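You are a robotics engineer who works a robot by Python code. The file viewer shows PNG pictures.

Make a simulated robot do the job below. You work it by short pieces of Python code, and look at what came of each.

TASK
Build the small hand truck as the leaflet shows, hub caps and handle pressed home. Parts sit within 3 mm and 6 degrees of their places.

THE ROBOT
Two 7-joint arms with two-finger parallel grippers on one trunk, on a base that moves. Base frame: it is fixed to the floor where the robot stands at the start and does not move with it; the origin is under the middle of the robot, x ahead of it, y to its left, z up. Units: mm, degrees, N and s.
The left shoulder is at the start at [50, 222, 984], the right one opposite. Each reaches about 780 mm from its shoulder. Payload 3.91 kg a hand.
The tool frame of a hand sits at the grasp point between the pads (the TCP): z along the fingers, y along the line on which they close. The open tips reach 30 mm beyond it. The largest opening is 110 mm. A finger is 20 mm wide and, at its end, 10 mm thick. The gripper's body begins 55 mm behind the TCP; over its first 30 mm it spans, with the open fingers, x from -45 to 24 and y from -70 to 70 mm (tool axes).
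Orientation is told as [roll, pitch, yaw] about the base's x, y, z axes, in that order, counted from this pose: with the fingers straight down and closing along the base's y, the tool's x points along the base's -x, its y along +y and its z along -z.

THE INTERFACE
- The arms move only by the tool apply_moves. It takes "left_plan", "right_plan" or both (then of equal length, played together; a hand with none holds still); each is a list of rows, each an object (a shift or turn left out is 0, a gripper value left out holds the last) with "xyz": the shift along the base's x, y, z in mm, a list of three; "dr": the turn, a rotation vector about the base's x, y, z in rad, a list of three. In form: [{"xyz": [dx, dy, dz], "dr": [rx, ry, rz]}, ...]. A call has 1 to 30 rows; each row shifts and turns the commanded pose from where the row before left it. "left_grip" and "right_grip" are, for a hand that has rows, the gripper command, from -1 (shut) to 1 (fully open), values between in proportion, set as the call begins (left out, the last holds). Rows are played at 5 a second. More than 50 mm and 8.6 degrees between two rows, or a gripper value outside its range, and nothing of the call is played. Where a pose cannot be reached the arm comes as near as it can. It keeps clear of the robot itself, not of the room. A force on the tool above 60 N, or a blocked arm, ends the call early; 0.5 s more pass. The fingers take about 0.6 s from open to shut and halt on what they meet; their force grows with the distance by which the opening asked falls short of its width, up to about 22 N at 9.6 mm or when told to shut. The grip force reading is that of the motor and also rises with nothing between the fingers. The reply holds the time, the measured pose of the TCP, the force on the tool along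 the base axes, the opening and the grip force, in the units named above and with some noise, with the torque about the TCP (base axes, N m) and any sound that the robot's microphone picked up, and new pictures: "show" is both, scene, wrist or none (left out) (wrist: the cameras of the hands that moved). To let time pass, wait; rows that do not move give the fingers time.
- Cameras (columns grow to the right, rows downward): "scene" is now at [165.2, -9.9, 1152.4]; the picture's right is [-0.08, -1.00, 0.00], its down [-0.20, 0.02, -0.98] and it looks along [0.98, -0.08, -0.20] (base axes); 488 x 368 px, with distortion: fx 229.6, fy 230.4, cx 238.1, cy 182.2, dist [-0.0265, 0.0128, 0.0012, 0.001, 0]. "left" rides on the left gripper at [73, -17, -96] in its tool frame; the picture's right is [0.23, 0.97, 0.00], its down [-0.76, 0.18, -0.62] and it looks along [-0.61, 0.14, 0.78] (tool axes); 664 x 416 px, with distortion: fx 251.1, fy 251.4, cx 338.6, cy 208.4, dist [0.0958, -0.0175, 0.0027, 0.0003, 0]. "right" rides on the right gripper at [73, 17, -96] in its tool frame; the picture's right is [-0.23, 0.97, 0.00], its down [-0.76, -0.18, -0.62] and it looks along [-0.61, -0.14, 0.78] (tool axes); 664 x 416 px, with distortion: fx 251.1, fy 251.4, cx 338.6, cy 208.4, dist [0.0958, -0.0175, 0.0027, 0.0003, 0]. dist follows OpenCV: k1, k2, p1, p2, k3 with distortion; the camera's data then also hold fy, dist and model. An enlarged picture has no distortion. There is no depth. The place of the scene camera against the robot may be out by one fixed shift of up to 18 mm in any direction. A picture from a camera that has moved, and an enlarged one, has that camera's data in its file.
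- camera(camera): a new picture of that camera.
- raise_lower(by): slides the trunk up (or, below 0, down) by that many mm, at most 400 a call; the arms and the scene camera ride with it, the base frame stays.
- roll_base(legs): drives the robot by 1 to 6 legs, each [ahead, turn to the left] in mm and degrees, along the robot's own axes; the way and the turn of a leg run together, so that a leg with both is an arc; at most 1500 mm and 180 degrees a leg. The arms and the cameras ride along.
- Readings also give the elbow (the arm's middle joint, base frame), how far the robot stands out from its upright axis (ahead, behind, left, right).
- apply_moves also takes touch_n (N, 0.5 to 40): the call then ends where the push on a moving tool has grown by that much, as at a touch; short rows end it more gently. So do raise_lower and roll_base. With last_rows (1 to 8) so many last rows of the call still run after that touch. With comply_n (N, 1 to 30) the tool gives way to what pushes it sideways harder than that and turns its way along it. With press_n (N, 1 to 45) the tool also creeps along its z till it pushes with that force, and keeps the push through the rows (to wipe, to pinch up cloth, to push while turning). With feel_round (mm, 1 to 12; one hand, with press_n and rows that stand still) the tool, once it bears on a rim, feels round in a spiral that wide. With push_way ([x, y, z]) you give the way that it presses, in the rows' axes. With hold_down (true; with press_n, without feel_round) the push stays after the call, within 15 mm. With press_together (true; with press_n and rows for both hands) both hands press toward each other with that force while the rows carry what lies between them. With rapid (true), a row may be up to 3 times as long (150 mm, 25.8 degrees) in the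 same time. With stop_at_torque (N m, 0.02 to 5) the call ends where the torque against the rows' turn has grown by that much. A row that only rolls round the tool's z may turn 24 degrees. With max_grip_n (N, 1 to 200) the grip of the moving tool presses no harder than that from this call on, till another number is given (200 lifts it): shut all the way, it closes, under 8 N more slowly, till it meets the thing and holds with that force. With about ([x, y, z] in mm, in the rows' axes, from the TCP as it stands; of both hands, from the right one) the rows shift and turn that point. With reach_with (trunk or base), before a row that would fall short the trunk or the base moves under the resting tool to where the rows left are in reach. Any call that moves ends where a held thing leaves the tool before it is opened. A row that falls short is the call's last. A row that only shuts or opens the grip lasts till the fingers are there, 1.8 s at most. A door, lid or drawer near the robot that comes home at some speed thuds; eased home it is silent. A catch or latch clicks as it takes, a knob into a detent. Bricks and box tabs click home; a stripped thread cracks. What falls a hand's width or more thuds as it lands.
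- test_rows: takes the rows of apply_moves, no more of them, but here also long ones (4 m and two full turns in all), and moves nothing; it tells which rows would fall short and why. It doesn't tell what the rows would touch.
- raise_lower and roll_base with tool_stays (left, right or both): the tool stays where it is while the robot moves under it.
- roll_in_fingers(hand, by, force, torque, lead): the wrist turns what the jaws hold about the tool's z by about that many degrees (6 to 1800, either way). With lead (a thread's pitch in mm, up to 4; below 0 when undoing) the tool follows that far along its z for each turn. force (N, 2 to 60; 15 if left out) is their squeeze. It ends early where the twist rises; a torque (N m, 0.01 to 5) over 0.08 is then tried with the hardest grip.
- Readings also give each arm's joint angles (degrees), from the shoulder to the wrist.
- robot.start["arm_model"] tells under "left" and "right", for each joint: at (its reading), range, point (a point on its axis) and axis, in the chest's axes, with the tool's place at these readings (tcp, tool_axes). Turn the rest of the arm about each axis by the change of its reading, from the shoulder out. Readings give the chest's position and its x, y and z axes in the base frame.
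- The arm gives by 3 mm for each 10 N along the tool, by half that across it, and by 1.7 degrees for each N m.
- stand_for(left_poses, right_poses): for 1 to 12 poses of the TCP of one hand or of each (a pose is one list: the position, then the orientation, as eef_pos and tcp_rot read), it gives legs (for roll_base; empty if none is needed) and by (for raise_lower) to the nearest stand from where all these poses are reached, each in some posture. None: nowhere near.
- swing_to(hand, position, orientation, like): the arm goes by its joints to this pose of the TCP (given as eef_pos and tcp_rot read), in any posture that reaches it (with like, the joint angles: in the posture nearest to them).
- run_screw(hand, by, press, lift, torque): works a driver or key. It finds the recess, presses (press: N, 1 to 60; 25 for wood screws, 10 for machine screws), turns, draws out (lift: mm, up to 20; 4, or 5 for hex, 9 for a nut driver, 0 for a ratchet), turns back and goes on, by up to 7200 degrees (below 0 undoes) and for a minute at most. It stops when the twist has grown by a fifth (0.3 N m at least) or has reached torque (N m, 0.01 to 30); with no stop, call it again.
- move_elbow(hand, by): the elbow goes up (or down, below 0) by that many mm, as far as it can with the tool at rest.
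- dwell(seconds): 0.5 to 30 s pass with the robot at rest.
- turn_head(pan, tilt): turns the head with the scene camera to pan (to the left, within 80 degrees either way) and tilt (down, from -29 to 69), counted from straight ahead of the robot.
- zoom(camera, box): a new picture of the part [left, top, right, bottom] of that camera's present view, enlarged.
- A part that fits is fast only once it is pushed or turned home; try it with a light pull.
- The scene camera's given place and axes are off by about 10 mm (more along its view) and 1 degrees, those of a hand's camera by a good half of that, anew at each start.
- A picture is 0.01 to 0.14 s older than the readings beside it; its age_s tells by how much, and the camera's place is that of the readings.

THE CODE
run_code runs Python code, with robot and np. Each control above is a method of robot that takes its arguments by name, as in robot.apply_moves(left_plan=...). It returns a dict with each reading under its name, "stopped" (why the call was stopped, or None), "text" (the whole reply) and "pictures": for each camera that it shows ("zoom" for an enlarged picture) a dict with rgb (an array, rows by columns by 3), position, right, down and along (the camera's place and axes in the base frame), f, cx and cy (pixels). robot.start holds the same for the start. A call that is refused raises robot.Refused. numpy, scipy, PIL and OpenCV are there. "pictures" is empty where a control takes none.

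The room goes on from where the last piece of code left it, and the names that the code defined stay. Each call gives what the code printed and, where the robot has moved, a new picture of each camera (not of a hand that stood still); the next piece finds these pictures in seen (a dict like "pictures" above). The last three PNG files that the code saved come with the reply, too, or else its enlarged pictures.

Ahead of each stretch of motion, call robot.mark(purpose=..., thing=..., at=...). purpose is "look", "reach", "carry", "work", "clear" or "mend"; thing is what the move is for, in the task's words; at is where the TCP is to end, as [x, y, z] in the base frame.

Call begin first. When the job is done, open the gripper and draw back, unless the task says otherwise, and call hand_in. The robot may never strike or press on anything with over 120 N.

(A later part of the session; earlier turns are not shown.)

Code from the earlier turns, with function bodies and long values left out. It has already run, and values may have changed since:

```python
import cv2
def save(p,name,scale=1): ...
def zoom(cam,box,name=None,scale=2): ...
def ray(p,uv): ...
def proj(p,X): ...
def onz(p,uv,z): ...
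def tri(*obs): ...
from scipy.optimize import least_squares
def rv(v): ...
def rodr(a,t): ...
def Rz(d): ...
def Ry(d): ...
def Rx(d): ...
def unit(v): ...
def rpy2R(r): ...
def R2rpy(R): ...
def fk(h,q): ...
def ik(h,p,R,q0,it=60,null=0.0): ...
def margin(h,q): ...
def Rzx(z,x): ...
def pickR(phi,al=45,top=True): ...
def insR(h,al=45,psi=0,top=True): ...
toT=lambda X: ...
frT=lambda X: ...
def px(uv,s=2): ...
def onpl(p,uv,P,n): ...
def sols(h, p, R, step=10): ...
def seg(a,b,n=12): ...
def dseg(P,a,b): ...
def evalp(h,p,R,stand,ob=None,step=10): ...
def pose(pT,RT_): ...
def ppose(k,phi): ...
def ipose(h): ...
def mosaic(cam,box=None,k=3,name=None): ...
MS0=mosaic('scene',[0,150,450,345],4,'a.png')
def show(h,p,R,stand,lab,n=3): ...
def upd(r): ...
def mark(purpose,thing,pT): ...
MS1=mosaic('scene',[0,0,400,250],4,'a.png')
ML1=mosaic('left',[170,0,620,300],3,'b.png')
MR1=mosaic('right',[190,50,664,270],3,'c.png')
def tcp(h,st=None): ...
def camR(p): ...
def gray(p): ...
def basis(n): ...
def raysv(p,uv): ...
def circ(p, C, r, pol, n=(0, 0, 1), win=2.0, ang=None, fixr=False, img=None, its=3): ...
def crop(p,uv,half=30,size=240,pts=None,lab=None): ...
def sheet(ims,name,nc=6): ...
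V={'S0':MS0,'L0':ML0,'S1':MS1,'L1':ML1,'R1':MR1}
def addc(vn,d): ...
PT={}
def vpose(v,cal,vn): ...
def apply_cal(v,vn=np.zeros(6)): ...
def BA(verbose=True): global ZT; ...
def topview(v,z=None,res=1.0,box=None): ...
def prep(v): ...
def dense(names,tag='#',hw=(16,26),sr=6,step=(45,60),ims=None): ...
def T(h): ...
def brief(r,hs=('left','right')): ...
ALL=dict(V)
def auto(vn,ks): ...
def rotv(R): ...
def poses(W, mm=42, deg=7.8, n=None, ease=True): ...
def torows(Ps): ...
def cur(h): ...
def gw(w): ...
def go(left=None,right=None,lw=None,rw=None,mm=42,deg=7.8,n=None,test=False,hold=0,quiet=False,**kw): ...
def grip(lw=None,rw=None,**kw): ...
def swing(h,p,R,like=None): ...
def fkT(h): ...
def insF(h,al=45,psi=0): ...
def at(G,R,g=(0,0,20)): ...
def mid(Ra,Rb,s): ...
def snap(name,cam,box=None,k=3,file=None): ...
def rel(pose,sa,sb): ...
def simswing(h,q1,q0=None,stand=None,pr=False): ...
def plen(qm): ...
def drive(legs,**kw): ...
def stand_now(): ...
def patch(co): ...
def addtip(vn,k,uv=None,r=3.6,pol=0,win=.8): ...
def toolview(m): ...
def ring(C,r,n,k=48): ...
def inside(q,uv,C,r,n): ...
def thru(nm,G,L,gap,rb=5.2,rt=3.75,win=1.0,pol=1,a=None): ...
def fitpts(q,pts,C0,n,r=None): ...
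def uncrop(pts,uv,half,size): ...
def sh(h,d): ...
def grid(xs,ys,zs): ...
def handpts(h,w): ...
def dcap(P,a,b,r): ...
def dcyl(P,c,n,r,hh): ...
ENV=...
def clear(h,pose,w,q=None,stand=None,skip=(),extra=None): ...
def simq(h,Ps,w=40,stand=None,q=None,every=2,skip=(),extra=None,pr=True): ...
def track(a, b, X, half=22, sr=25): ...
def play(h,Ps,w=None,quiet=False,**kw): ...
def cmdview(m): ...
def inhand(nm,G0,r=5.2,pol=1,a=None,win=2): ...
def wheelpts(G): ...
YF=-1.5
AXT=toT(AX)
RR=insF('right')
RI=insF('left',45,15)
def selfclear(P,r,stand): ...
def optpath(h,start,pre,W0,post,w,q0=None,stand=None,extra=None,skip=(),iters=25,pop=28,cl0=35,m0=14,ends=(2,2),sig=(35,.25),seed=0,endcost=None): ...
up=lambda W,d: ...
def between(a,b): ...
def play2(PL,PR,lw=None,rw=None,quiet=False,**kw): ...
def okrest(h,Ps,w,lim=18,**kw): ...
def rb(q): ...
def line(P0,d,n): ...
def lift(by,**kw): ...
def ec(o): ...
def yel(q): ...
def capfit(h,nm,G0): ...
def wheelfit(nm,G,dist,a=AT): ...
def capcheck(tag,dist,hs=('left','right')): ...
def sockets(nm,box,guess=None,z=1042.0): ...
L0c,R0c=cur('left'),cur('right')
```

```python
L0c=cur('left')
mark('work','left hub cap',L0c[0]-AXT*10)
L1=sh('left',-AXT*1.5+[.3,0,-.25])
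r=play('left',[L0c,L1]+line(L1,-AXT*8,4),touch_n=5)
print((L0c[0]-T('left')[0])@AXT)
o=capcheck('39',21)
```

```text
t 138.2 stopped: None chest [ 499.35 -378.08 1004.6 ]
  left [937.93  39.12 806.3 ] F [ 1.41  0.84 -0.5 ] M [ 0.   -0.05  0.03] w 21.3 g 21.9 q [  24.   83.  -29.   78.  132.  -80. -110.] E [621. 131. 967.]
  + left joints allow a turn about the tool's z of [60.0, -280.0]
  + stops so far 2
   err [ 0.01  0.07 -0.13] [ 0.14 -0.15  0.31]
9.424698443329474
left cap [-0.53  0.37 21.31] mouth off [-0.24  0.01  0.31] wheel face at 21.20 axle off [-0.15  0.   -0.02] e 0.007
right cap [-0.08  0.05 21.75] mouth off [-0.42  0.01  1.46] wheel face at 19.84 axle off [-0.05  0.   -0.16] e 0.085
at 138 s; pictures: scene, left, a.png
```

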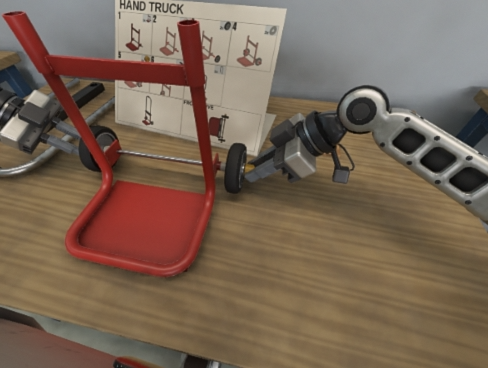

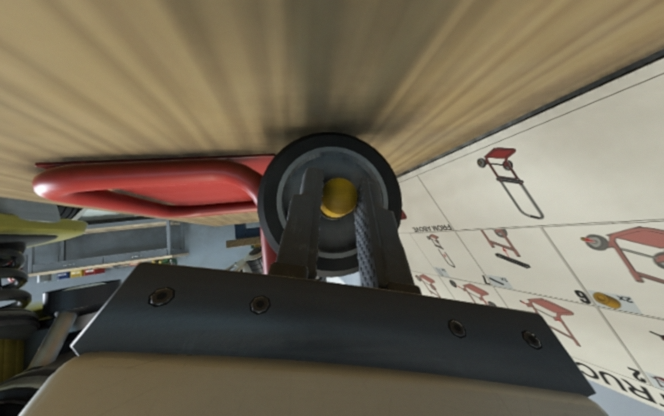

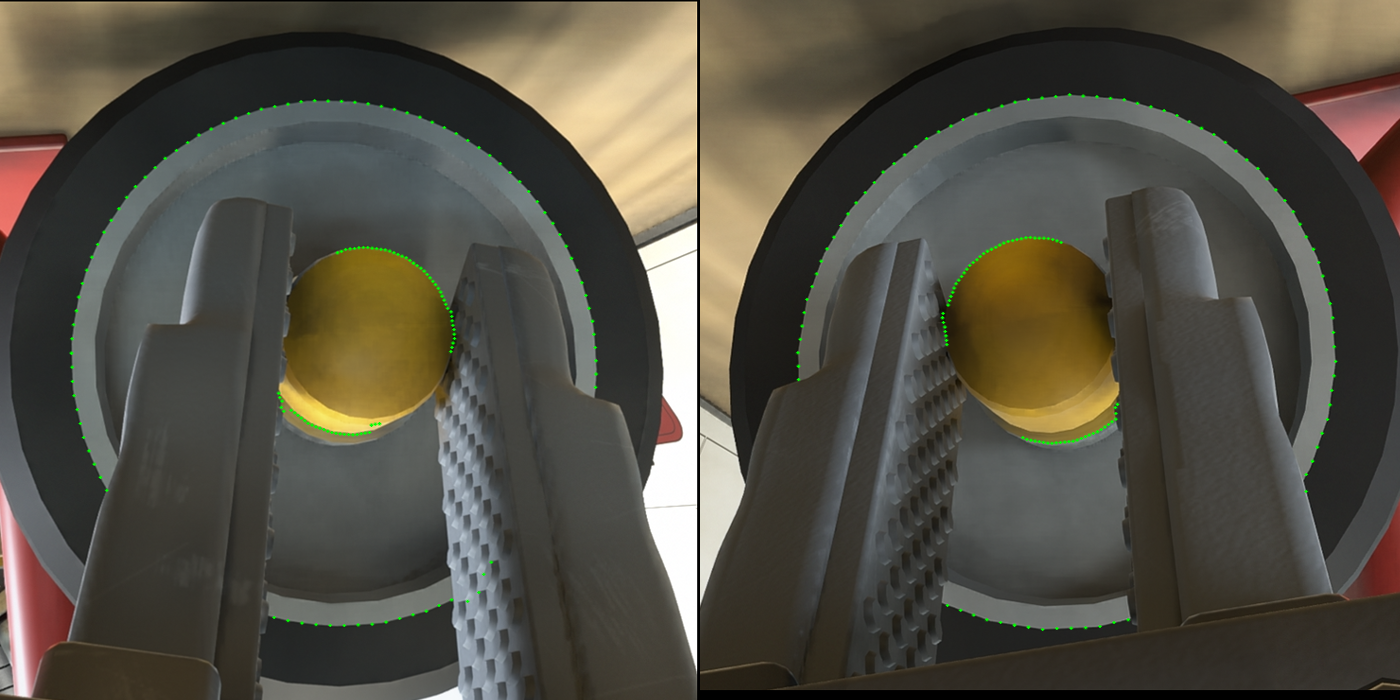

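```python
L0c,R0c=cur('left'),cur('right');LC0,RC0=L0c,R0c
mark('work','hub caps',R0c[0]+AXT*2)
r=play2([L0c]+line(L0c,-AXT*8.5+[0,0,-1.2],5),[R0c]+line(R0c,AXT*7+[0,0,-1.2],5),touch_n=22)
print([l for l in r['text'].split('\n') if 'sound' in l or 'click' in l])
o=capcheck('40',19.5)
snap('S18','scene',[210,140,290,200],6,'c.png');
```

```text
t 139.5 stopped: None chest [ 498.95 -378.04 1004.6 ]
  left [938.06  35.18 807.4 ] F [ 0.11 13.58  0.2 ] M [ 0.05 -0.01 -0.06] w 21.1 g 22.0 q [  24.   83.  -29.   78.  131.  -79. -109.] E [623. 129. 966.]
  right [ 930.93 -353.21  807.4 ] F [ -3.54 -12.77   3.2 ] M [-0.03  0.01  0.05] w 20.8 g 21.6 q [ 61.  23. -65.  97.  86. -66. -30.] E [ 778. -722.  876.]
  + left joints allow a turn about the tool's z of [70.0, -280.0]
  + right joints allow a turn about the tool's z of [200.0, -140.0]
  + heard snap, snap
  + stops so far 2
   err [0.36 4.62 2.17] [ 0.55 -0.19  0.54]
   err [ 0.18 -4.79  0.92] [-0.6   0.09  0.17]
[]
left cap [-0.51  0.39 21.33] mouth off [-0.72  0.02  1.28] wheel face at 17.99 axle off [-0.45  0.01  0.01] e 0.006
right cap [-0.08  0.07 21.76] mouth off [ 0.06 -0.    1.13] wheel face at 18.50 axle off [ 0.16 -0.   -0.2 ] e 0.088
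at 140 s; pictures: scene, a.png, c.png
```

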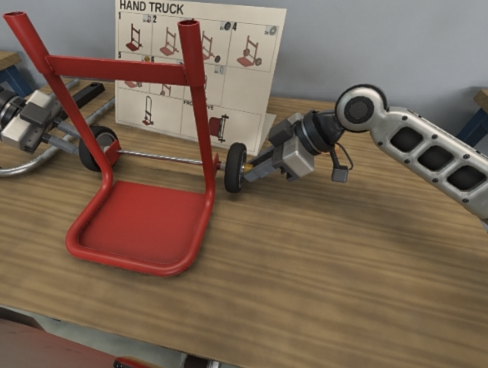

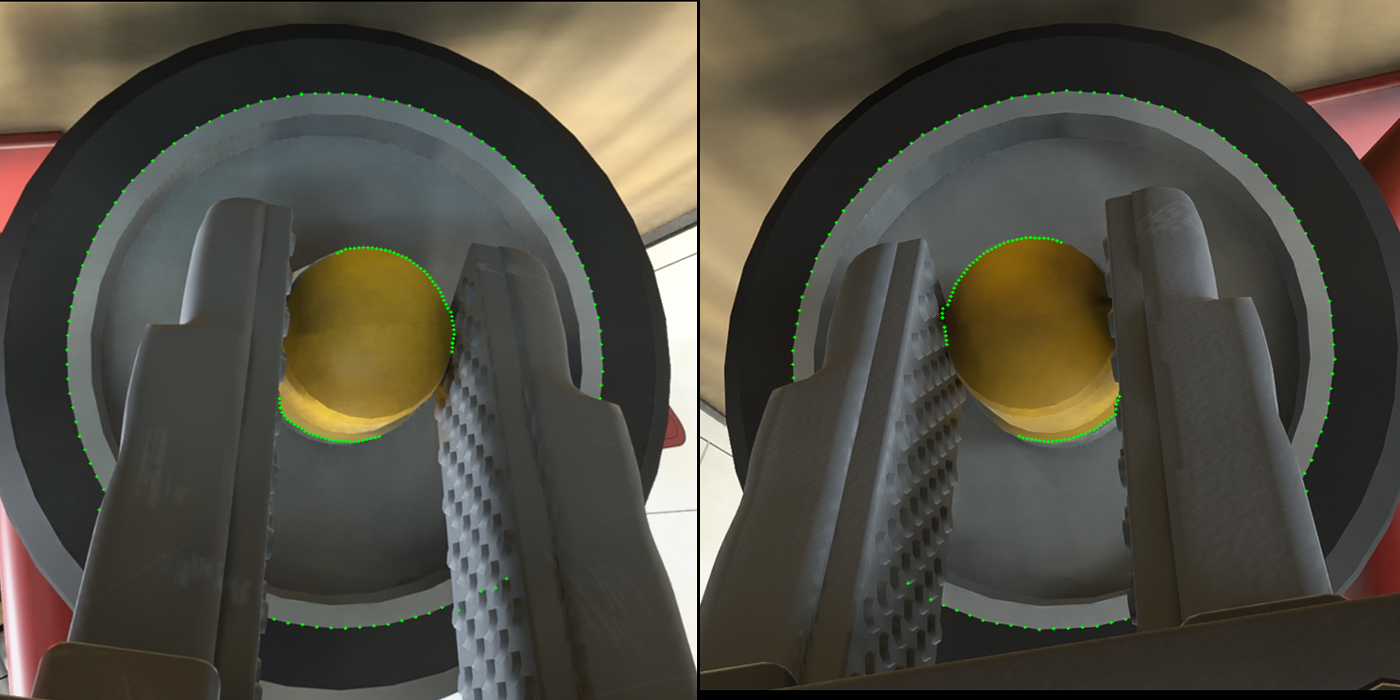

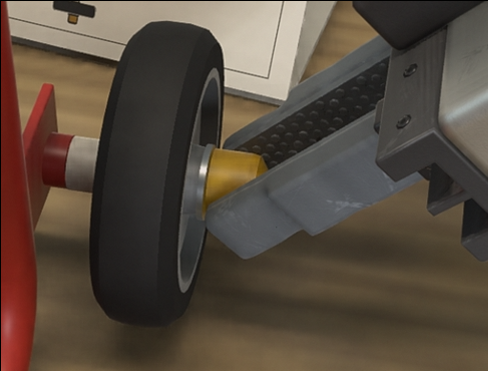

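```python
L0c,R0c=cur('left'),cur('right')
r=play2([L0c]+line(L0c,AXT*6.8+[0,0,1.4],4),[R0c]+line(R0c,-AXT*6.8+[-.3,0,1.4],4))
o=capcheck('41',18.5)
```

```text
t 140.6 stopped: None chest [ 499.37 -377.89 1004.6 ]
  left [938.18  35.26 807.2 ] F [ 0.17 -3.65 -0.5 ] M [ 0.06  0.01 -0.01] w 21.1 g 21.6 q [  24.   83.  -29.   78.  132.  -79. -109.] E [619. 133. 968.]
  right [ 931.01 -353.32  807.2 ] F [ 0.15  4.62 -0.1 ] M [-0.05  0.02 -0.08] w 20.8 g 22.1 q [ 61.  23. -65.  98.  86. -65. -30.] E [ 775. -721.  876.]
  + left joints allow a turn about the tool's z of [60.0, -280.0]
  + right joints allow a turn about the tool's z of [200.0, -140.0]
  + stops so far 2
   err [ 0.29 -2.09  0.57] [ 0.24 -0.18  0.41]
   err [ 0.75  1.89 -0.68] [-0.2  0.   0.2]
left cap [-0.5   0.37 21.34] mouth off [-0.7   0.02  1.32] wheel face at 17.86 axle off [-0.41  0.01  0.02] e 0.004
right cap [-0.09  0.04 21.75] mouth off [ 0.05 -0.    1.14] wheel face at 18.41 axle off [ 0.14 -0.   -0.23] e 0.088
at 141 s; pictures: scene, a.png
```

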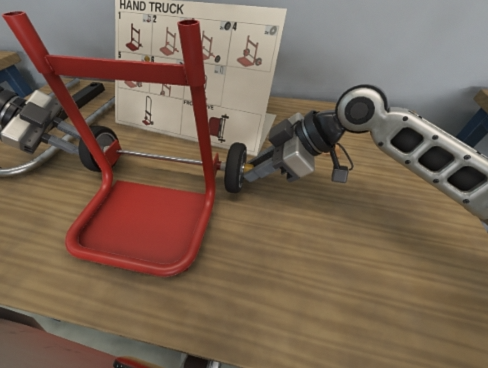

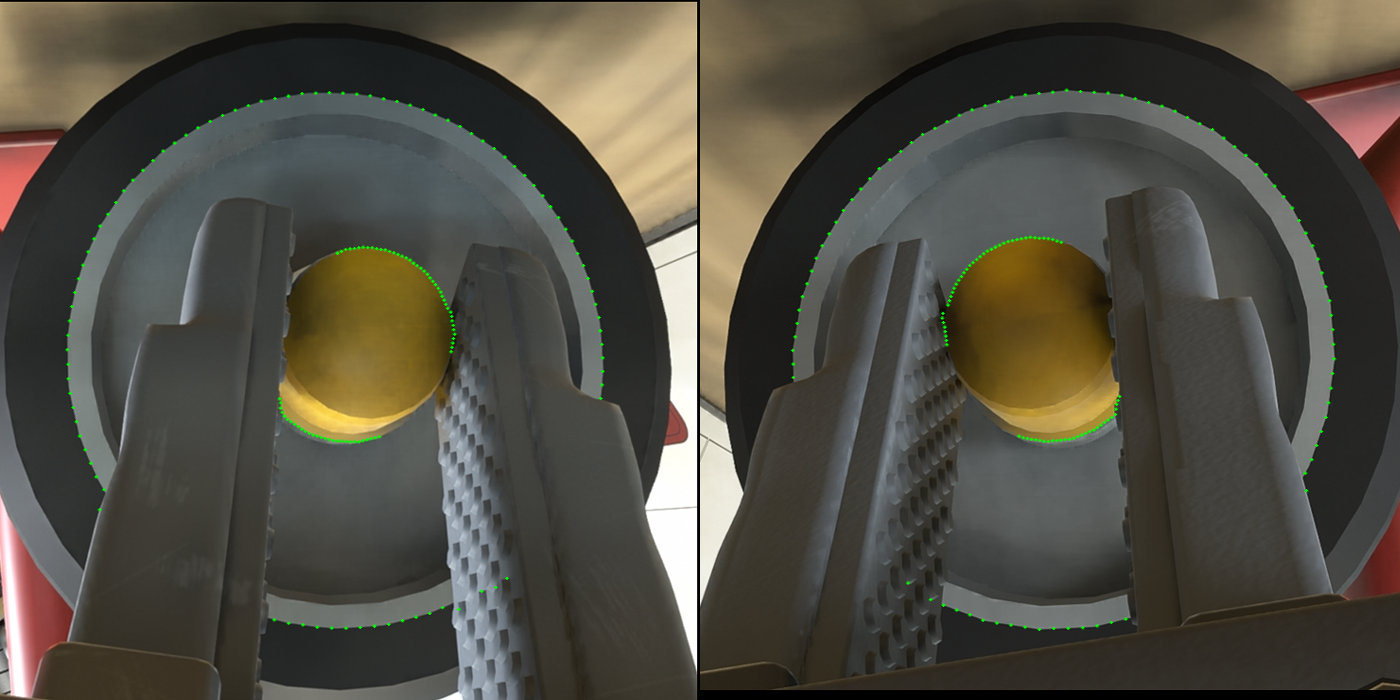

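```python
ims=[]
for nm in ('S0','S1','L1','L0'):
    im=topview(V[nm],747,1.0,(840,1360,100,420))[0].copy()
    for u in range(900,1360,100): cv2.line(im,(0,1360-u),(8,1360-u),(0,255,0),1);cv2.putText(im,str(u),(10,1364-u),0,.35,(0,255,0),1)
    for v in range(150,420,50): cv2.line(im,(420-v,512),(420-v,520),(0,255,0),1);cv2.putText(im,str(v),(410-v,508),0,.35,(0,255,0),1)
    ims.append(cv2.resize(im,None,fx=1.5,fy=1.5,interpolation=cv2.INTER_CUBIC))
sheet(ims,'a.png')
print('leg tips',toT(tri((MS0,(483,285)),(MS1,(527,307)),(ALL['S3'],(359,413)))[0]),toT(onz(MS0,(664,274),747)))
m=MS1
print('bar',[toT(onz(m,uv,762.7)) for uv in [(426,434),(461,438),(614,316),(583,312)]],circ(ML1,PT['barN'],12,0,win=2)[1:3])
print('cross top',toT(onpl(ALL['S3'],(550,466),PT['soL'],frT(Rz(YF)@[1,0,0]))),'socket bottom',toT(onpl(ALL['S3'],(820,568),PT['soR']-frT([11.5,0,0]),frT(Rz(YF)@[1,0,0]))))
sheet([crop(ALL['S3'],(355,420),35,450),crop(ALL['S3'],(425,438),45,450),crop(ALL['L4'],(1240,415),80,450)[::-1,::-1]],'b.png')
```

```text
leg tips [1320.16  339.49  748.92] [1309.31  123.53  747.  ]
bar [array([1030.36,  271.13,  762.7 ]), array([1029.97,  236.49,  762.7 ]), array([1288.1 ,  214.21,  762.7 ]), array([1291.19,  251.54,  762.7 ])] (np.float64(11.896298953933282), np.float64(0.1651547673504643))
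cross top [ 892.   -161.27 1000.1 ] socket bottom [ 877.79 -266.96  976.86]
at 141 s; pictures: a.png, b.png
```

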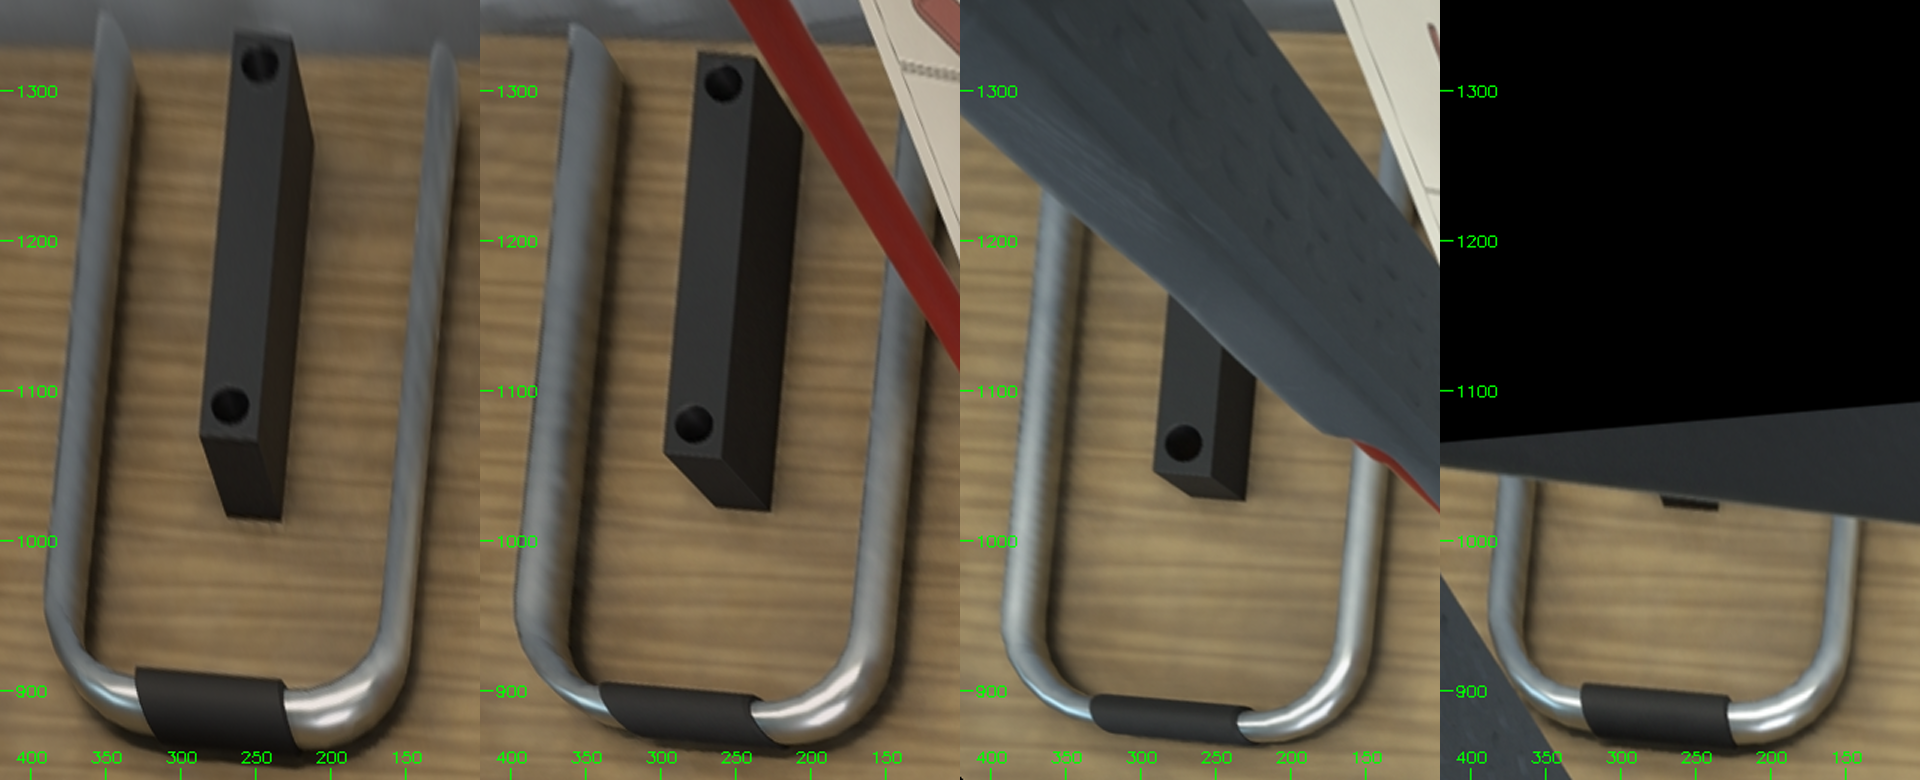

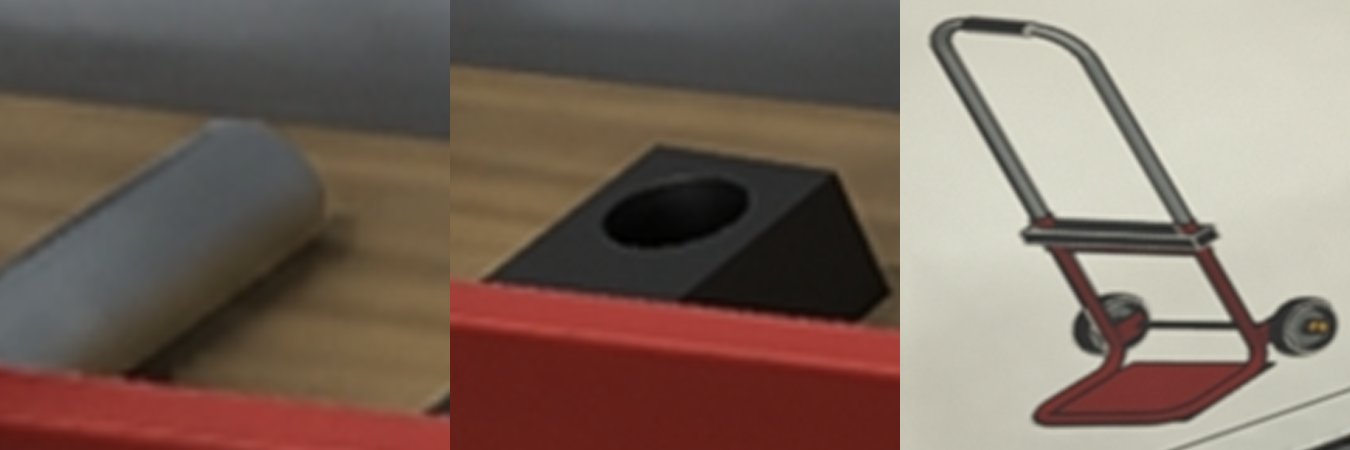

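```python
BAR=np.array([1161.5,245.3,754.5]);YB=-5.05
GRIP=np.array([880,272,749.6]);YH=-5
def RH0(sg): return Rz(YH)@Rzx([0,0,-1],[0,sg,0])
def RH1(sg): return Rz(YF)@Rzx([1,0,0],[0,-sg,0])
MIDS=np.array([892.5,-158,1042.0])
def best(h,pose,st,sg=None):
    r_=sorted([x for x in evalp(h,*pose,st,ob=np.array([[0,0,0.]])) if (sg is None or x[4][5]*sg>0) and x[3]>20],key=lambda x:-x[2])
    return 'sw%d m%.0f %s'%(r_[0][1],r_[0][2],r_[0][4].round()) if r_ else '-'
for st in [(490,-130,0,1100),(460,-130,0,1130),(450,-200,0,1130),(430,-80,0,1100),(430,-80,0,1220),(450,-200,0,1200)]:
    print(st)
    for al in (45,30): print('  bar',al,best('left',at(BAR,pickR(YB,al)),st,-1),'| place',best('left',at(MIDS+[0,0,20],pickR(YF-90,al)),st,-1))
    for sg in (1,-1):
        print('  handle',sg,best('left',at(GRIP,RH0(sg)),st,-1),'| top',best('left',at(MIDS+[0,0,445],RH1(sg)),st,-1),best('left',at(MIDS+[0,0,445],RH1(sg)),st,1),'| home',best('left',at(MIDS+[0,0,370],RH1(sg)),st,-1))
```

```text
(490, -130, 0, 1100)
  bar 45 sw-20 m28 [ 44.   5.  32.  54.   9. -58. 140.] | place sw110 m23 [ 122.   34. -108.  105.  141.  -45.  142.]
  bar 30 sw-30 m28 [ 57.   5.  38.  39. -12. -65. 144.] | place sw120 m23 [ 130.   25. -112.   99.  141.  -56.  147.]
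  handle 1 sw100 m45 [ 67.  75. -89.  99.  80. -70. -69.] | top sw120 m18 [145.   5. -69.  78.  53. -96. 154.] sw120 m19 [ 145.    5.  -69.   78. -127.   96.  -26.] | home sw110 m9 [ 133.    6.  -64.   96.   43. -106.  161.]
  handle -1 sw100 m45 [ 67.  75. -89.  99.  80. -70. 111.] | top sw120 m19 [145.   5. -69.  78.  53. -96. -26.] sw120 m18 [ 145.    5.  -69.   78. -127.   96.  154.] | home sw130 m21 [147.  11. -80.  96.  58. -94.  -9.]
(460, -130, 0, 1130)
  bar 45 sw-50 m27 [ 58.   5.  59.  29. -10. -43. 126.] | place sw100 m28 [108.  34. -98. 100. 130. -50. 144.]
  bar 30 - | place sw120 m24 [ 125.   23. -115.   94.  140.  -54.  143.]
  handle 1 sw100 m48 [ 64.  68. -89.  89.  80. -67. -71.] | top sw110 m17 [137.   5. -67.  83.  45. -97. 155.] sw120 m23 [ 143.    7.  -75.   83. -127.   92.  -21.] | home sw100 m9 [ 124.    6.  -63.   99.   34. -106.  159.]
  handle -1 sw100 m48 [ 64.  68. -89.  89.  80. -67. 109.] | top sw120 m23 [143.   7. -75.  83.  53. -92. -21.] sw110 m17 [ 137.    5.  -67.   83. -135.   97.  155.] | home sw130 m25 [145.  12. -87.  99.  56. -90.  -4.]
(450, -200, 0, 1130)
  bar 45 - | place sw90 m33 [101.  45. -89. 100. 127. -61. 139.]
  bar 30 - | place sw110 m30 [ 121.   35. -111.   97.  134.  -62.  140.]
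  handle 1 sw100 m47 [ 61.  68. -83.  76.  84. -68. -87.] | top sw100 m19 [133.  17. -63.  91.  46. -96. 151.] sw110 m24 [ 140.   19.  -73.   91. -127.   91.  -25.] | home sw100 m12 [ 126.   21.  -66.  107.   42. -100.  160.]
  handle -1 sw100 m47 [ 61.  68. -83.  76.  84. -68.  93.] | top sw110 m24 [140.  19. -73.  91.  53. -91. -25.] sw100 m19 [ 133.   17.  -63.   91. -134.   96.  151.] | home sw120 m27 [142.  25. -85. 107.  54. -88.  -9.]
(430, -80, 0, 1100)
  bar 45 sw-60 m23 [ 64.   1.  65.  25. -25. -40. 134.] | place sw100 m28 [108.  22. -95.  86. 131. -55. 144.]
  bar 30 - | place sw110 m25 [ 117.   14. -101.   78.  132.  -65.  147.]
  handle 1 sw100 m45 [ 77.  61. -98.  90.  83. -70. -64.] | top sw120 m18 [144.  -5. -76.  60.  51. -84. 152.] sw130 m18 [ 149.   -5.  -84.   60. -120.   80.  -25.] | home sw100 m17 [126.  -4. -64.  80.  32. -98. 155.]
  handle -1 sw100 m45 [ 77.  61. -98.  90.  83. -70. 116.] | top sw130 m18 [149.  -5. -84.  60.  60. -80. -25.] sw120 m18 [ 144.   -5.  -76.   60. -129.   84.  152.] | home sw130 m24 [145.   1. -87.  80.  55. -85. -11.]
(430, -80, 0, 1220)
  bar 45 - | place sw100 m31 [  97.   23. -101.   90.  123.  -43.  141.]
  bar 30 - | place sw120 m30 [ 112.   12. -116.   85.  133.  -47.  142.]
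  handle 1 sw100 m56 [ 57.  51. -90.  73.  77. -59. -69.] | top sw100 m11 [ 122.   -2.  -67.   89.   30. -101.  161.] sw130 m25 [ 142.    2.  -89.   89. -128.   87.   -3.] | home sw160 m10 [ 160.   -3. -114.  100.   64.  -72. -158.]
  handle -1 sw100 m56 [ 57.  51. -90.  73.  77. -59. 111.] | top sw130 m25 [142.   2. -89.  89.  52. -87.  -3.] sw100 m11 [ 122.   -2.  -67.   89. -150.  101.  161.] | home sw140 m24 [ 145.    1. -101.  100.   53.  -85.   13.]
(450, -200, 0, 1200)
  bar 45 - | place sw90 m36 [ 91.  46. -90. 103. 120. -55. 136.]
  bar 30 - | place sw110 m32 [ 114.   36. -113.  101.  127.  -54.  140.]
  handle 1 sw100 m53 [ 50.  61. -77.  65.  82. -62. -90.] | top sw100 m12 [ 126.   21.  -66.  107.   42. -100.  160.] sw120 m27 [ 143.   25.  -84.  107. -125.   88.  -10.] | home sw90 m7 [ 111.   20.  -62.  119.   30. -108.  161.]
  handle -1 sw100 m53 [ 50.  61. -77.  65.  82. -62.  90.] | top sw120 m27 [143.  25. -84. 107.  55. -88. -10.] sw100 m12 [ 126.   21.  -66.  107. -138.  100.  160.] | home sw120 m23 [138.  26. -88. 119.  48. -92.   1.]
at 141 s; pictures: none, as the robot has not moved
```

```python
print('right bench',toT(tri((MS0,(1382,171)),(seenS:=ALL['S1'],(0,0)))[0]) if 0 else toT(onz(MR1,(43,292),830)))
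ENV['benchL']=lambda P:np.max([P[:,2]-880,555-P[:,1],640-P[:,0]],0)
ENV['benchR']=lambda P:np.max([P[:,2]-890,P[:,1]+800,590-P[:,0]],0)
ENV['wall']=lambda P:1350-P[:,0]
def legsim(s,legs):
    s=np.array(s,float);out=[s.copy()]
    for a,b in legs:
        for i in range(10):
            s[2]+=b/20;s[0]+=a/10*np.cos(np.radians(s[2]));s[1]+=a/10*np.sin(np.radians(s[2]));s[2]+=b/20;out.append(s.copy())
    return out
s=stand_now();SB=(485,-120,0,1105);SA=(s[0],s[1],s[2],1105)
RV=Rz(-8)@insR('right',40,0);camp=np.array([840,-500,1048.]);VIEW=(camp-RV@np.array([70,19,-101]),RV);print(VIEW[0])
pl,pr0=cur('left')[0],cur('right')[0]
WL=[(pl+AXT*45+[0,0,20],RI),(pl+AXT*60+[-30,0,45],RI)];WR=[(pr0-AXT*40+[0,0,20],RR),rel(VIEW,SB,s)]
Ps=go(left=WL,right=WR,test=True);oL=simq('left',Ps['left'],45,every=99);oR=simq('right',Ps['right'],110,every=99)
def mklegs(x): return [[-225,-10],[30,90],[x[0],0],[120,-s[2]-80],[x[1],0]]
x=least_squares(lambda x:legsim(SA,mklegs(x))[-1][:2]-SB[:2],[100,100]).x;LEGS=mklegs(x);print(LEGS)
for st in legsim(SA,LEGS)[::3]:
    print(st.round(),[(round(c[0]),c[1]) for c in (clear('left',rel(WL[-1],s,st),45,oL[-1][0],tuple(st)),clear('right',rel(WR[-1],s,st),110,oR[-1][0],tuple(st)))])
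```

```text
right bench [ 617.45 -879.28  830.  ]
[ 875.85 -381.47 1036.7 ]
10 rows: every row is in reach
0 [938.  37. 807.] [  24.   82.  -29.   78.  131.  -80. -109.] e0 m33 c3 whL [623. 130. 967.]
10 [909.  97. 852.] [  24.   90.  -28.   70.  138.  -89. -116.] e0 m26 c62 whL [ 607.  135. 1001.]
  worst e 0 m 23 (3, 'whL')
0 [ 930. -355.  808.] [ 61.  24. -64.  98.  86. -65. -30.] e0 m46 c9 whR [ 773. -725.  876.]
10 [ 870. -667.  936.] [ 51.  78. -36. 109. 128. -77. -54.] e0 m35 c23 benchR [ 578. -896.  973.]
  worst e 0 m 33 (-43, 'benchR')
[[-225, -10], [30, 90], [np.float64(144.15780834635106), 0], [120, -75.86526354318823], [np.float64(61.137789646658476), 0]]
[ 499. -378.   -4. 1105.] [(103, 'upL'), (123, 'benchR')]
[ 432. -371.   -7. 1105.] [(84, 'upL'), (120, 'benchR')]
[ 365. -361.  -10. 1105.] [(79, 'upL'), (120, 'benchR')]
[ 299. -348.  -13. 1105.] [(99, 'upL'), (120, 'benchR')]
[ 283. -343.    4. 1105.] [(179, 'table'), (123, 'benchR')]
[ 292. -340.   31. 1105.] [(232, 'table'), (80, 'upR')]
[ 298. -334.   58. 1105.] [(440, 'table'), (32, 'upR')]
[ 304. -314.   76. 1105.] [(476, 'table'), (25, 'upR')]
[ 315. -272.   76. 1105.] [(465, 'table'), (-1, 'upR')]
[ 325. -230.   76. 1105.] [(455, 'table'), (-8, 'upR')]
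[ 336. -189.   76. 1105.] [(444, 'table'), (13, 'upR')]
[ 351. -156.   53. 1105.] [(373, 'table'), (13, 'cross')]
[ 378. -132.   30. 1105.] [(148, 'benchL'), (-7, 'upR')]
[ 412. -121.    8. 1105.] [(55, 'benchL'), (23, 'upR')]
[ 436. -120.   -0. 1105.] [(55, 'benchL'), (83, 'upR')]
[ 454. -120.   -0. 1105.] [(55, 'benchL'), (84, 'upR')]
[ 473. -120.   -0. 1105.] [(55, 'benchL'), (89, 'upR')]
at 141 s; pictures: scene
```

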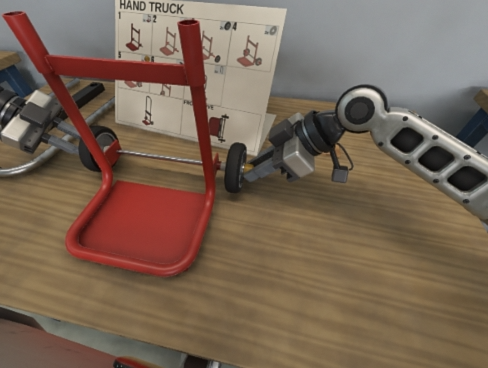

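```python
ENV['benchR']=lambda P:np.max([P[:,2]-860,P[:,1]+865,600-P[:,0]],0)
WR=[(pr0-AXT*40+[0,0,20],RR),(np.array([800,-470,885.]),RR)]
Ps=go(left=WL,right=WR,test=True);oL=simq('left',Ps['left'],45,every=99);oR=simq('right',Ps['right'],45,every=2)
def mklegs(x): return [[-235,-10],[30,92],[x[0],0],[120,-s[2]-82],[x[1],0]]
x=least_squares(lambda x:legsim(SA,mklegs(x))[-1][:2]-SB[:2],[100,100]).x;LEGS=mklegs(x);print(LEGS)
for st in legsim(SA,LEGS)[::3]:
    print(st.round(),[(round(c[0]),c[1]) for c in (clear('left',rel(WL[-1],s,st),45,oL[-1][0],tuple(st)),clear('right',rel(WR[-1],s,st),45,oR[-1][0],tuple(st)))])
```

```text
7 rows: every row is in reach
0 [938.  37. 807.] [  24.   82.  -29.   78.  131.  -80. -109.] e0 m33 c3 whL [623. 130. 967.]
7 [909.  97. 852.] [  24.   90.  -28.   70.  138.  -89. -116.] e0 m26 c62 whL [ 607.  135. 1001.]
  worst e 0 m 23 (3, 'whL')
0 [ 930. -355.  808.] [ 61.  24. -64.  98.  86. -65. -30.] e0 m46 c7 whR [ 773. -725.  876.]
2 [ 928. -403.  833.] [ 62.  31. -61. 102.  92. -69. -32.] e0 m42 c50 benchR [ 759. -760.  888.]
4 [ 883. -448.  862.] [ 61.  43. -56. 115.  97. -70. -29.] e0 m29 c3 benchR [ 725. -807.  901.]
6 [ 817. -468.  881.] [ 59.  53. -52. 131. 100. -69. -22.] e0 m13 c-1 benchR [ 688. -842.  914.]
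7 [ 800. -470.  885.] [ 58.  55. -51. 135. 100. -68. -20.] e0 m9 c3 benchR [ 680. -848.  918.]
  worst e 0 m 9 (-7, 'benchR')
[[-235, -10], [30, 92], [np.float64(139.7497126108377), 0], [120, -77.86526354318823], [np.float64(78.73519855590848), 0]]
[ 499. -378.   -4. 1105.] [(103, 'upL'), (104, 'benchR')]
[ 429. -371.   -7. 1105.] [(85, 'upL'), (104, 'benchR')]
[ 360. -360.  -10. 1105.] [(83, 'upL'), (104, 'benchR')]
[ 290. -346.  -13. 1105.] [(107, 'upL'), (133, 'benchR')]
[ 274. -341.    4. 1105.] [(179, 'table'), (104, 'benchR')]
[ 282. -338.   32. 1105.] [(253, 'table'), (189, 'upR')]
[ 288. -332.   59. 1105.] [(455, 'table'), (85, 'upR')]
[ 293. -313.   78. 1105.] [(490, 'table'), (42, 'cross')]
[ 302. -272.   78. 1105.] [(481, 'table'), (35, 'cross')]
[ 311. -231.   78. 1105.] [(473, 'table'), (27, 'cross')]
[ 320. -190.   78. 1105.] [(464, 'table'), (20, 'cross')]
[ 334. -157.   55. 1105.] [(395, 'table'), (-5, 'upR')]
[ 361. -133.   31. 1105.] [(174, 'benchL'), (80, 'upR')]
[ 394. -121.    8. 1105.] [(55, 'benchL'), (92, 'upR')]
[ 422. -120.    0. 1105.] [(55, 'benchL'), (76, 'upR')]
[ 446. -120.    0. 1105.] [(55, 'benchL'), (52, 'upR')]
[ 469. -120.    0. 1105.] [(55, 'benchL'), (29, 'upR')]
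at 141 s; pictures: scene
```

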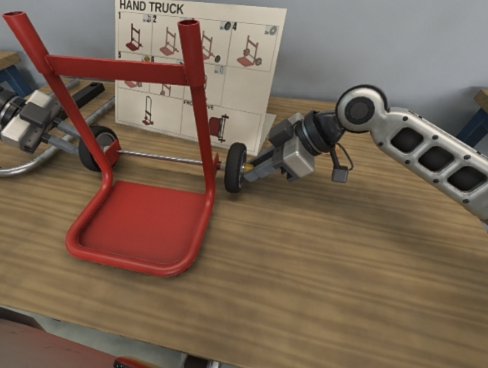

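```python
WL=[(pl+AXT*48+[0,0,22],RI)];WR=[(pr0-AXT*42+[0,0,20],RR)]
Ps=go(left=WL,right=WR,test=True);oL=simq('left',Ps['left'],55,every=99);oR=simq('right',Ps['right'],55,every=99)
def mklegs(x): return [[-250,-6],[15,92],[x[0],0],[25,-s[2]-86]]
x=least_squares(lambda x:legsim(SA,mklegs(x))[-1][1]-SB[1],[100]).x;LEGS=mklegs(x);print(LEGS,legsim(SA,LEGS)[-1])
cl=[min(clear('left',rel(WL[-1],s,st),55,oL[-1][0],tuple(st))[0],clear('right',rel(WR[-1],s,st),55,oR[-1][0],tuple(st))[0]) for st in [(s[0],s[1],s[2],z) for z in range(1005,1105,10)]+legsim(SA,LEGS)];print(np.round(cl))
if min(cl)>25:
    mark('clear','hub caps',WR[-1][0]);r=grip(lw=55,rw=55)
    r=go(left=WL,right=WR)
    snap('L42','left',[250,60,410,160],4,'a.png');snap('S19','scene',[210,140,290,200],6,'b.png')
    mark('reach','cross bar',BAR+[0,0,60]);r=lift(100)
    if not r['stopped']: r=drive(LEGS)
```

```text
3 rows: every row is in reach
0 [938.  37. 807.] [  24.   82.  -29.   78.  131.  -80. -109.] e0 m33 c3 whL [623. 130. 967.]
3 [939.  85. 829.] [  32.   79.  -27.   65.  127.  -92. -112.] e0 m23 c46 axle [635. 127. 959.]
  worst e 0 m 23 (3, 'whL')
0 [ 930. -355.  808.] [ 61.  24. -64.  98.  86. -65. -30.] e0 m46 c7 whR [ 773. -725.  876.]
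3 [ 929. -397.  828.] [ 61.  30. -61. 102.  91. -68. -32.] e0 m42 c47 axle [ 760. -756.  886.]
  worst e 0 m 42 (7, 'whR')
[[-250, -6], [15, 92], [np.float64(206.00521650714333), 0], [25, -81.86526354318823]] [ 308.81 -120.     -0.   1105.  ]
[ 46.  49.  49.  50.  52.  54.  54.  54.  54.  61.  71.  71.  71.  71.  71.  71.  71.  71.  71.  71.  73. 100. 125. 116. 121. 138. 138. 109. 111.
 133. 167. 165. 162. 160. 158. 158. 160. 163. 169. 169. 169. 130.  91.  74.  69.  73.  86.  81.  64.  32.  32.]
t 141.6 stopped: None chest [ 499.35 -378.08 1004.6 ]
  left [938.01  35.59 807.2 ] F [ 0.04  0.3  -0.1 ] M [-0.   -0.03 -0.01] w 55.1 g 0.1 q [  24.   83.  -29.   78.  131.  -79. -109.] E [619. 133. 968.]
  right [ 931.04 -353.12  807.3 ] F [0.33 0.26 0.4 ] M [-0.05  0.02  0.03] w 54.7 g 0.1 q [ 61.  23. -65.  98.  86. -65. -30.] E [ 772. -723.  877.]
  + left_mean force [0.5, -0.7, 0.28]
  + right_mean force [-0.41, -0.03, 0.02]
  + left joints allow a turn about the tool's z of [60.0, -280.0]
  + right joints allow a turn about the tool's z of [200.0, -140.0]
  + stops so far 2
t 142.7 stopped: None chest [ 499.36 -377.98 1004.6 ]
  left [939.83  85.42 828.4 ] F [-0.04 -0.3  -0.7 ] M [-0.03 -0.02  0.  ] w 55.1 g 0.0 q [  31.   80.  -27.   66.  127.  -91. -112.] E [632. 126. 960.]
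  right [ 929.55 -397.66  828.5 ] F [-0.2   0.02 -0.1 ] M [0.   0.   0.02] w 54.7 g 0.1 q [ 61.  30. -61. 101.  91. -69. -32.] E [ 761. -755.  886.]
  + left joints allow a turn about the tool's z of [60.0, -280.0]
  + right joints allow a turn about the tool's z of [200.0, -140.0]
  + stops so far 2
   err [ 0.69  0.08 -0.23] [ 0.24 -0.18  0.01]
   err [ 0.39 -0.46  0.62] [-0.2   0.01  0.1 ]
t 144.4 stopped: None chest [ 500.51 -378.42 1104.3 ]
  left [939.17  85.   928.  ] F [ 0.26 -0.33  0.2 ] M [-0.01  0.    0.01] w 55.1 g 0.2 q [  31.   80.  -28.   66.  127.  -91. -112.] E [ 632.  127. 1062.]
  right [ 929.82 -397.99  929.1 ] F [-0.62 -0.13 -0.2 ] M [-0.02 -0.02  0.05] w 54.7 g 0.1 q [ 61.  30. -61. 101.  91. -68. -32.] E [ 762. -755.  988.]
  + stops so far 2
right err [ 0.65 -0.79  1.22] 99.69999999999993
left err [ 0.03 -0.34 -0.63] 99.69999999999993
t 154.9 stopped: None chest [ 306.71 -115.23 1105.2 ]
  left [705.47 382.66 928.4 ] F [-0.61 -0.03  0.1 ] M [-0.02  0.02 -0.01] w 55.1 g 0.0 q [  32.   80.  -28.   66.  127.  -91. -112.] E [ 400.  397. 1059.]
  right [736.49 -97.09 928.6 ] F [-0.2   0.02 -0.1 ] M [-0.   -0.02  0.  ] w 54.7 g 0.1 q [ 62.  30. -61. 101.  91. -68. -32.] E [ 599. -469.  988.]
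  + stops so far 2
right err [ 1.04  1.25 -0.18] [-0.4  -0.02  0.14]
left err [ 0.17 -0.7  -1.13] [ 0.25 -0.16  0.25]
(306.71427475476236, -115.22674889824913, 0.6291847821881316, 1105.2)
at 155 s; pictures: scene, right, left, a.png, b.png
```

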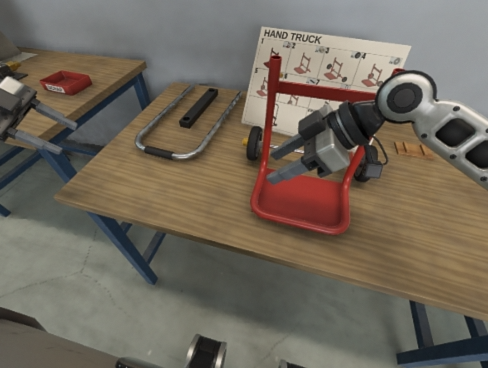

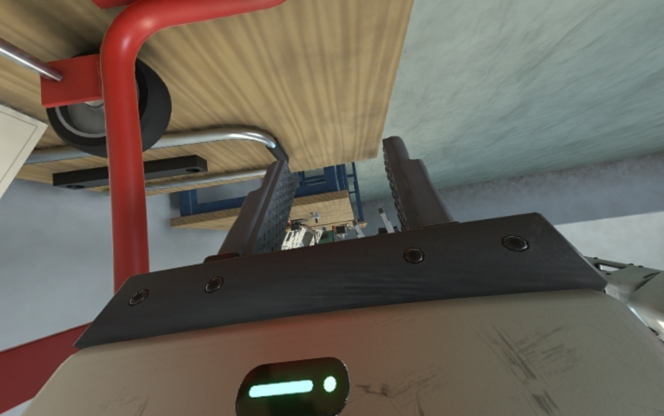

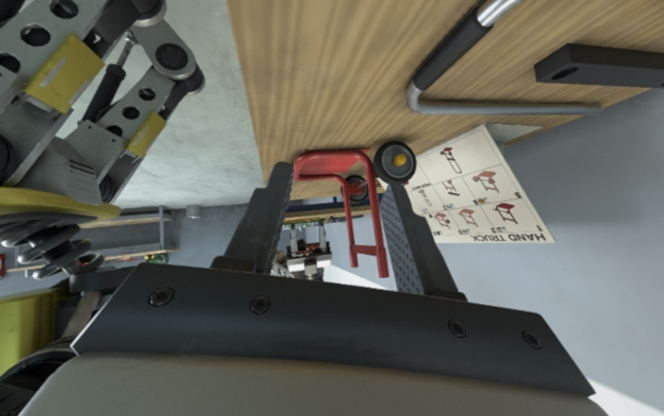

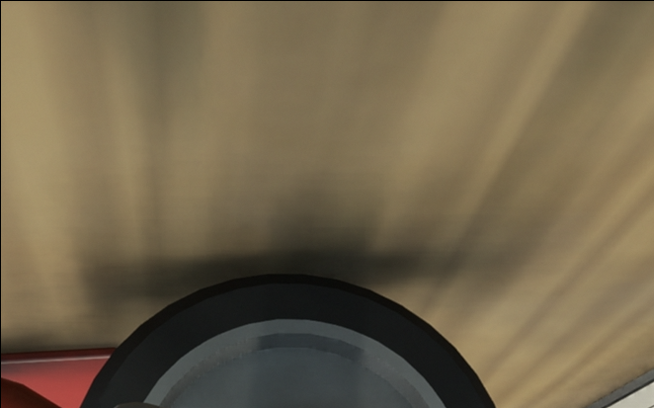

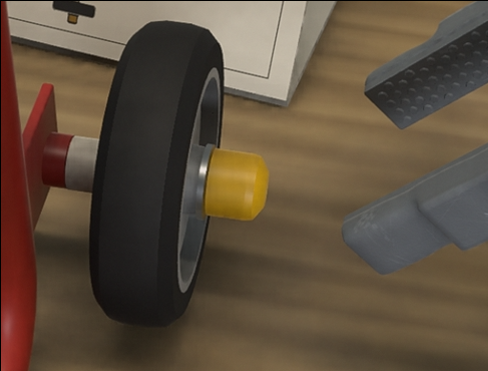

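```python
snap('S20','scene',[125,75,250,170],6,'a.png');snap('L43','left',[340,120,450,200],6,'b.png')
s=stand_now();SB=(485,s[1]+2,s[2],s[3])
ENV['hleg2']=lambda P:dcap(P,[930,378,747],[1320,342,747],9)
ENV['hleg']=lambda P:dcap(P,[915,158,747],[1305,123,747],9)
ENV['hgrip']=lambda P:dcap(P,[873,190,749],[888,355,749],12)
for top,al in ((False,33),(True,40)):
    print('== top',top)
    Rb=pickR(YB,al,top);Rp=pickR(YF-90,al,top);c0=rel(cur('left'),s,SB)
    print(np.degrees(np.linalg.norm(rotv(Rb@c0[1].T))))
    o=simq('left',poses([c0,at(BAR+[0,0,70],Rb),at(BAR,Rb)]),55,SB,every=6,skip=['table'])
    o=simq('left',poses([at(BAR,Rb),at(BAR+[-30,0,90],Rb),at([960,130,1080],mid(Rb,Rp,.45)),at(MIDS+[0,0,60],Rp),at(MIDS+[0,0,-25],Rp)]),36,SB,o[-1][0],every=4,skip=['table'])
    o=simq('left',poses([at(MIDS+[0,0,-25],Rp),at(MIDS+[0,20,60],Rp),at([870,150,1050],mid(Rp,RH0(-1),.5)),at(GRIP,RH0(-1))]),50,SB,o[-1][0],every=6,skip=['table'])
```

```text
== top False
85.0469586328843
0 [884. 385. 930.] [  32.   80.  -28.   66.  127.  -92. -112.] e0 m23 c33 benchL [ 577.  401. 1061.]
6 [1072.  287.  910.] [ 56.  54. -40.  63.  93. -69. -56.] e0 m46 c126 benchL [ 691.  345. 1014.]
12 [1151.  246.  834.] [ 63.  36. -54.  50.  60. -57.   2.] e0 m48 c82 hleg [ 760.  273. 1002.]
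14 [1151.  246.  771.] [ 60.  31. -54.  41.  61. -49.  -3.] e0 m39 c58 hleg [764. 252. 982.]
  worst e 0 m 23 (33, 'benchL')
0 [1151.  246.  771.] [ 60.  31. -54.  41.  61. -49.  -3.] e0 m39 c60 hleg [764. 252. 982.]
4 [1099.  243.  905.] [ 62.  49. -52.  74.  65. -67.   6.] e0 m48 c132 leaf [ 719.  326. 1020.]
8 [1011.  198. 1036.] [ 70.  59. -45.  96.  81. -85.   1.] e0 m30 c141 benchL [ 690.  359. 1062.]
12 [ 934.   86. 1104.] [ 79.  52. -42. 107.  95. -96.  -0.] e0 m19 c100 upL [ 724.  337. 1082.]
16 [ 903.  -74. 1116.] [ 85.  28. -49. 104.  95. -95.   1.] e0 m20 c53 upL [ 801.  239. 1096.]
20 [ 893. -147. 1054.] [ 79.  18. -55. 100.  92. -90. -13.] e0 m25 c26 cross [ 817.  189. 1063.]
21 [ 893. -147. 1034.] [ 77.  19. -57. 101.  90. -88. -14.] e0 m27 c9 cross [ 813.  193. 1050.]
  worst e 0 m 19 (9, 'cross')
0 [ 893. -147. 1034.] [ 77.  19. -57. 101.  90. -88. -14.] e0 m27 c15 cross [ 813.  193. 1050.]
6 [ 887.  -57. 1113.] [ 85.  31. -48. 107.  99. -97.  12.] e0 m18 c36 upL [ 793.  254. 1094.]
12 [ 867.  115. 1083.] [ 77.  63. -42. 119. 103. -99.  40.] e0 m16 c111 upL [ 677.  370. 1086.]
18 [ 866.  209. 1007.] [ 67.  78. -47. 120.  94. -95.  70.] e0 m20 c153 benchL [ 605.  398. 1088.]
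24 [876. 266. 824.] [ 50.  75. -61. 107.  77. -80. 104.] e0 m35 c39 hgrip [ 608.  393. 1052.]
26 [880. 272. 770.] [ 47.  70. -64.  99.  73. -77. 112.] e0 m38 c13 hgrip [ 623.  383. 1029.]
  worst e 0 m 16 (13, 'hgrip')
== top True
113.98395364052979
0 [884. 385. 930.] [  32.   80.  -28.   66.  127.  -92. -112.] e0 m23 c33 benchL [ 577.  401. 1061.]
6 [1036.  305.  919.] [  62.   52.  -39.   57.   87.  -90. -131.] e0 m25 c102 benchL [ 708.  338. 1028.]
12 [1131.  256.  881.] [  66.   39.  -49.   53.   68.  -69. -159.] e0 m13 c112 hleg2 [ 755.  289. 1019.]
18 [1149.  246.  770.] [  61.   38.  -71.   49.   69.  -36. -172.] e7 m0 c54 hleg [750. 280. 993.]
  worst e 7 m 0 (33, 'benchL')
0 [1149.  246.  770.] [  63.   38.  -75.   49.   71.  -34. -172.] e4 m0 c54 hleg [752. 281. 998.]
4 [1097.  243.  903.] [  72.   57.  -74.   80.   72.  -50. -167.] e0 m5 c132 leaf [ 701.  351. 1056.]
8 [1010.  198. 1034.] [  85.   69.  -70.  100.   90.  -66. -172.] e20 m0 c166 benchL [ 654.  382. 1101.]
12 [ 933.   88. 1103.] [  76.   57.  -43.  110.   97.  -86. -172.] e35 m0 c101 upL [ 700.  355. 1078.]
16 [ 903.  -73. 1114.] [  77.   28.  -41.  108.   91.  -94. -172.] e26 m0 c54 upL [ 797.  239. 1059.]
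20 [ 893. -145. 1053.] [  72.   18.  -48.  102.   89.  -89. -172.] e80 m0 c26 cross [ 808.  192. 1027.]
21 [ 893. -145. 1032.] [  71.   21.  -52.  104.   90.  -85. -172.] e83 m0 c9 cross [ 804.  203. 1024.]
  worst e 83 m 0 (9, 'cross')
0 [ 893. -145. 1032.] [  71.   21.  -53.  104.   90.  -84. -172.] e83 m0 c15 cross [ 804.  204. 1026.]
6 [ 881.   13. 1103.] [  70.   27.  -26.  104.   98. -115. -172.] e98 m0 c47 upL [ 790.  240. 1030.]
12 [871. 221. 991.] [  50.   61.  -23.  106.   92. -115. -172.] e228 m0 c132 benchL [ 657.  368. 1023.]
18 [880. 272. 770.] [  78.   71. -103.   99.   81.  -67. -172.] e255 m0 c13 hgrip [ 642.  386. 1077.]
  worst e 263 m 0 (13, 'hgrip')
at 155 s; pictures: a.png, b.png
```

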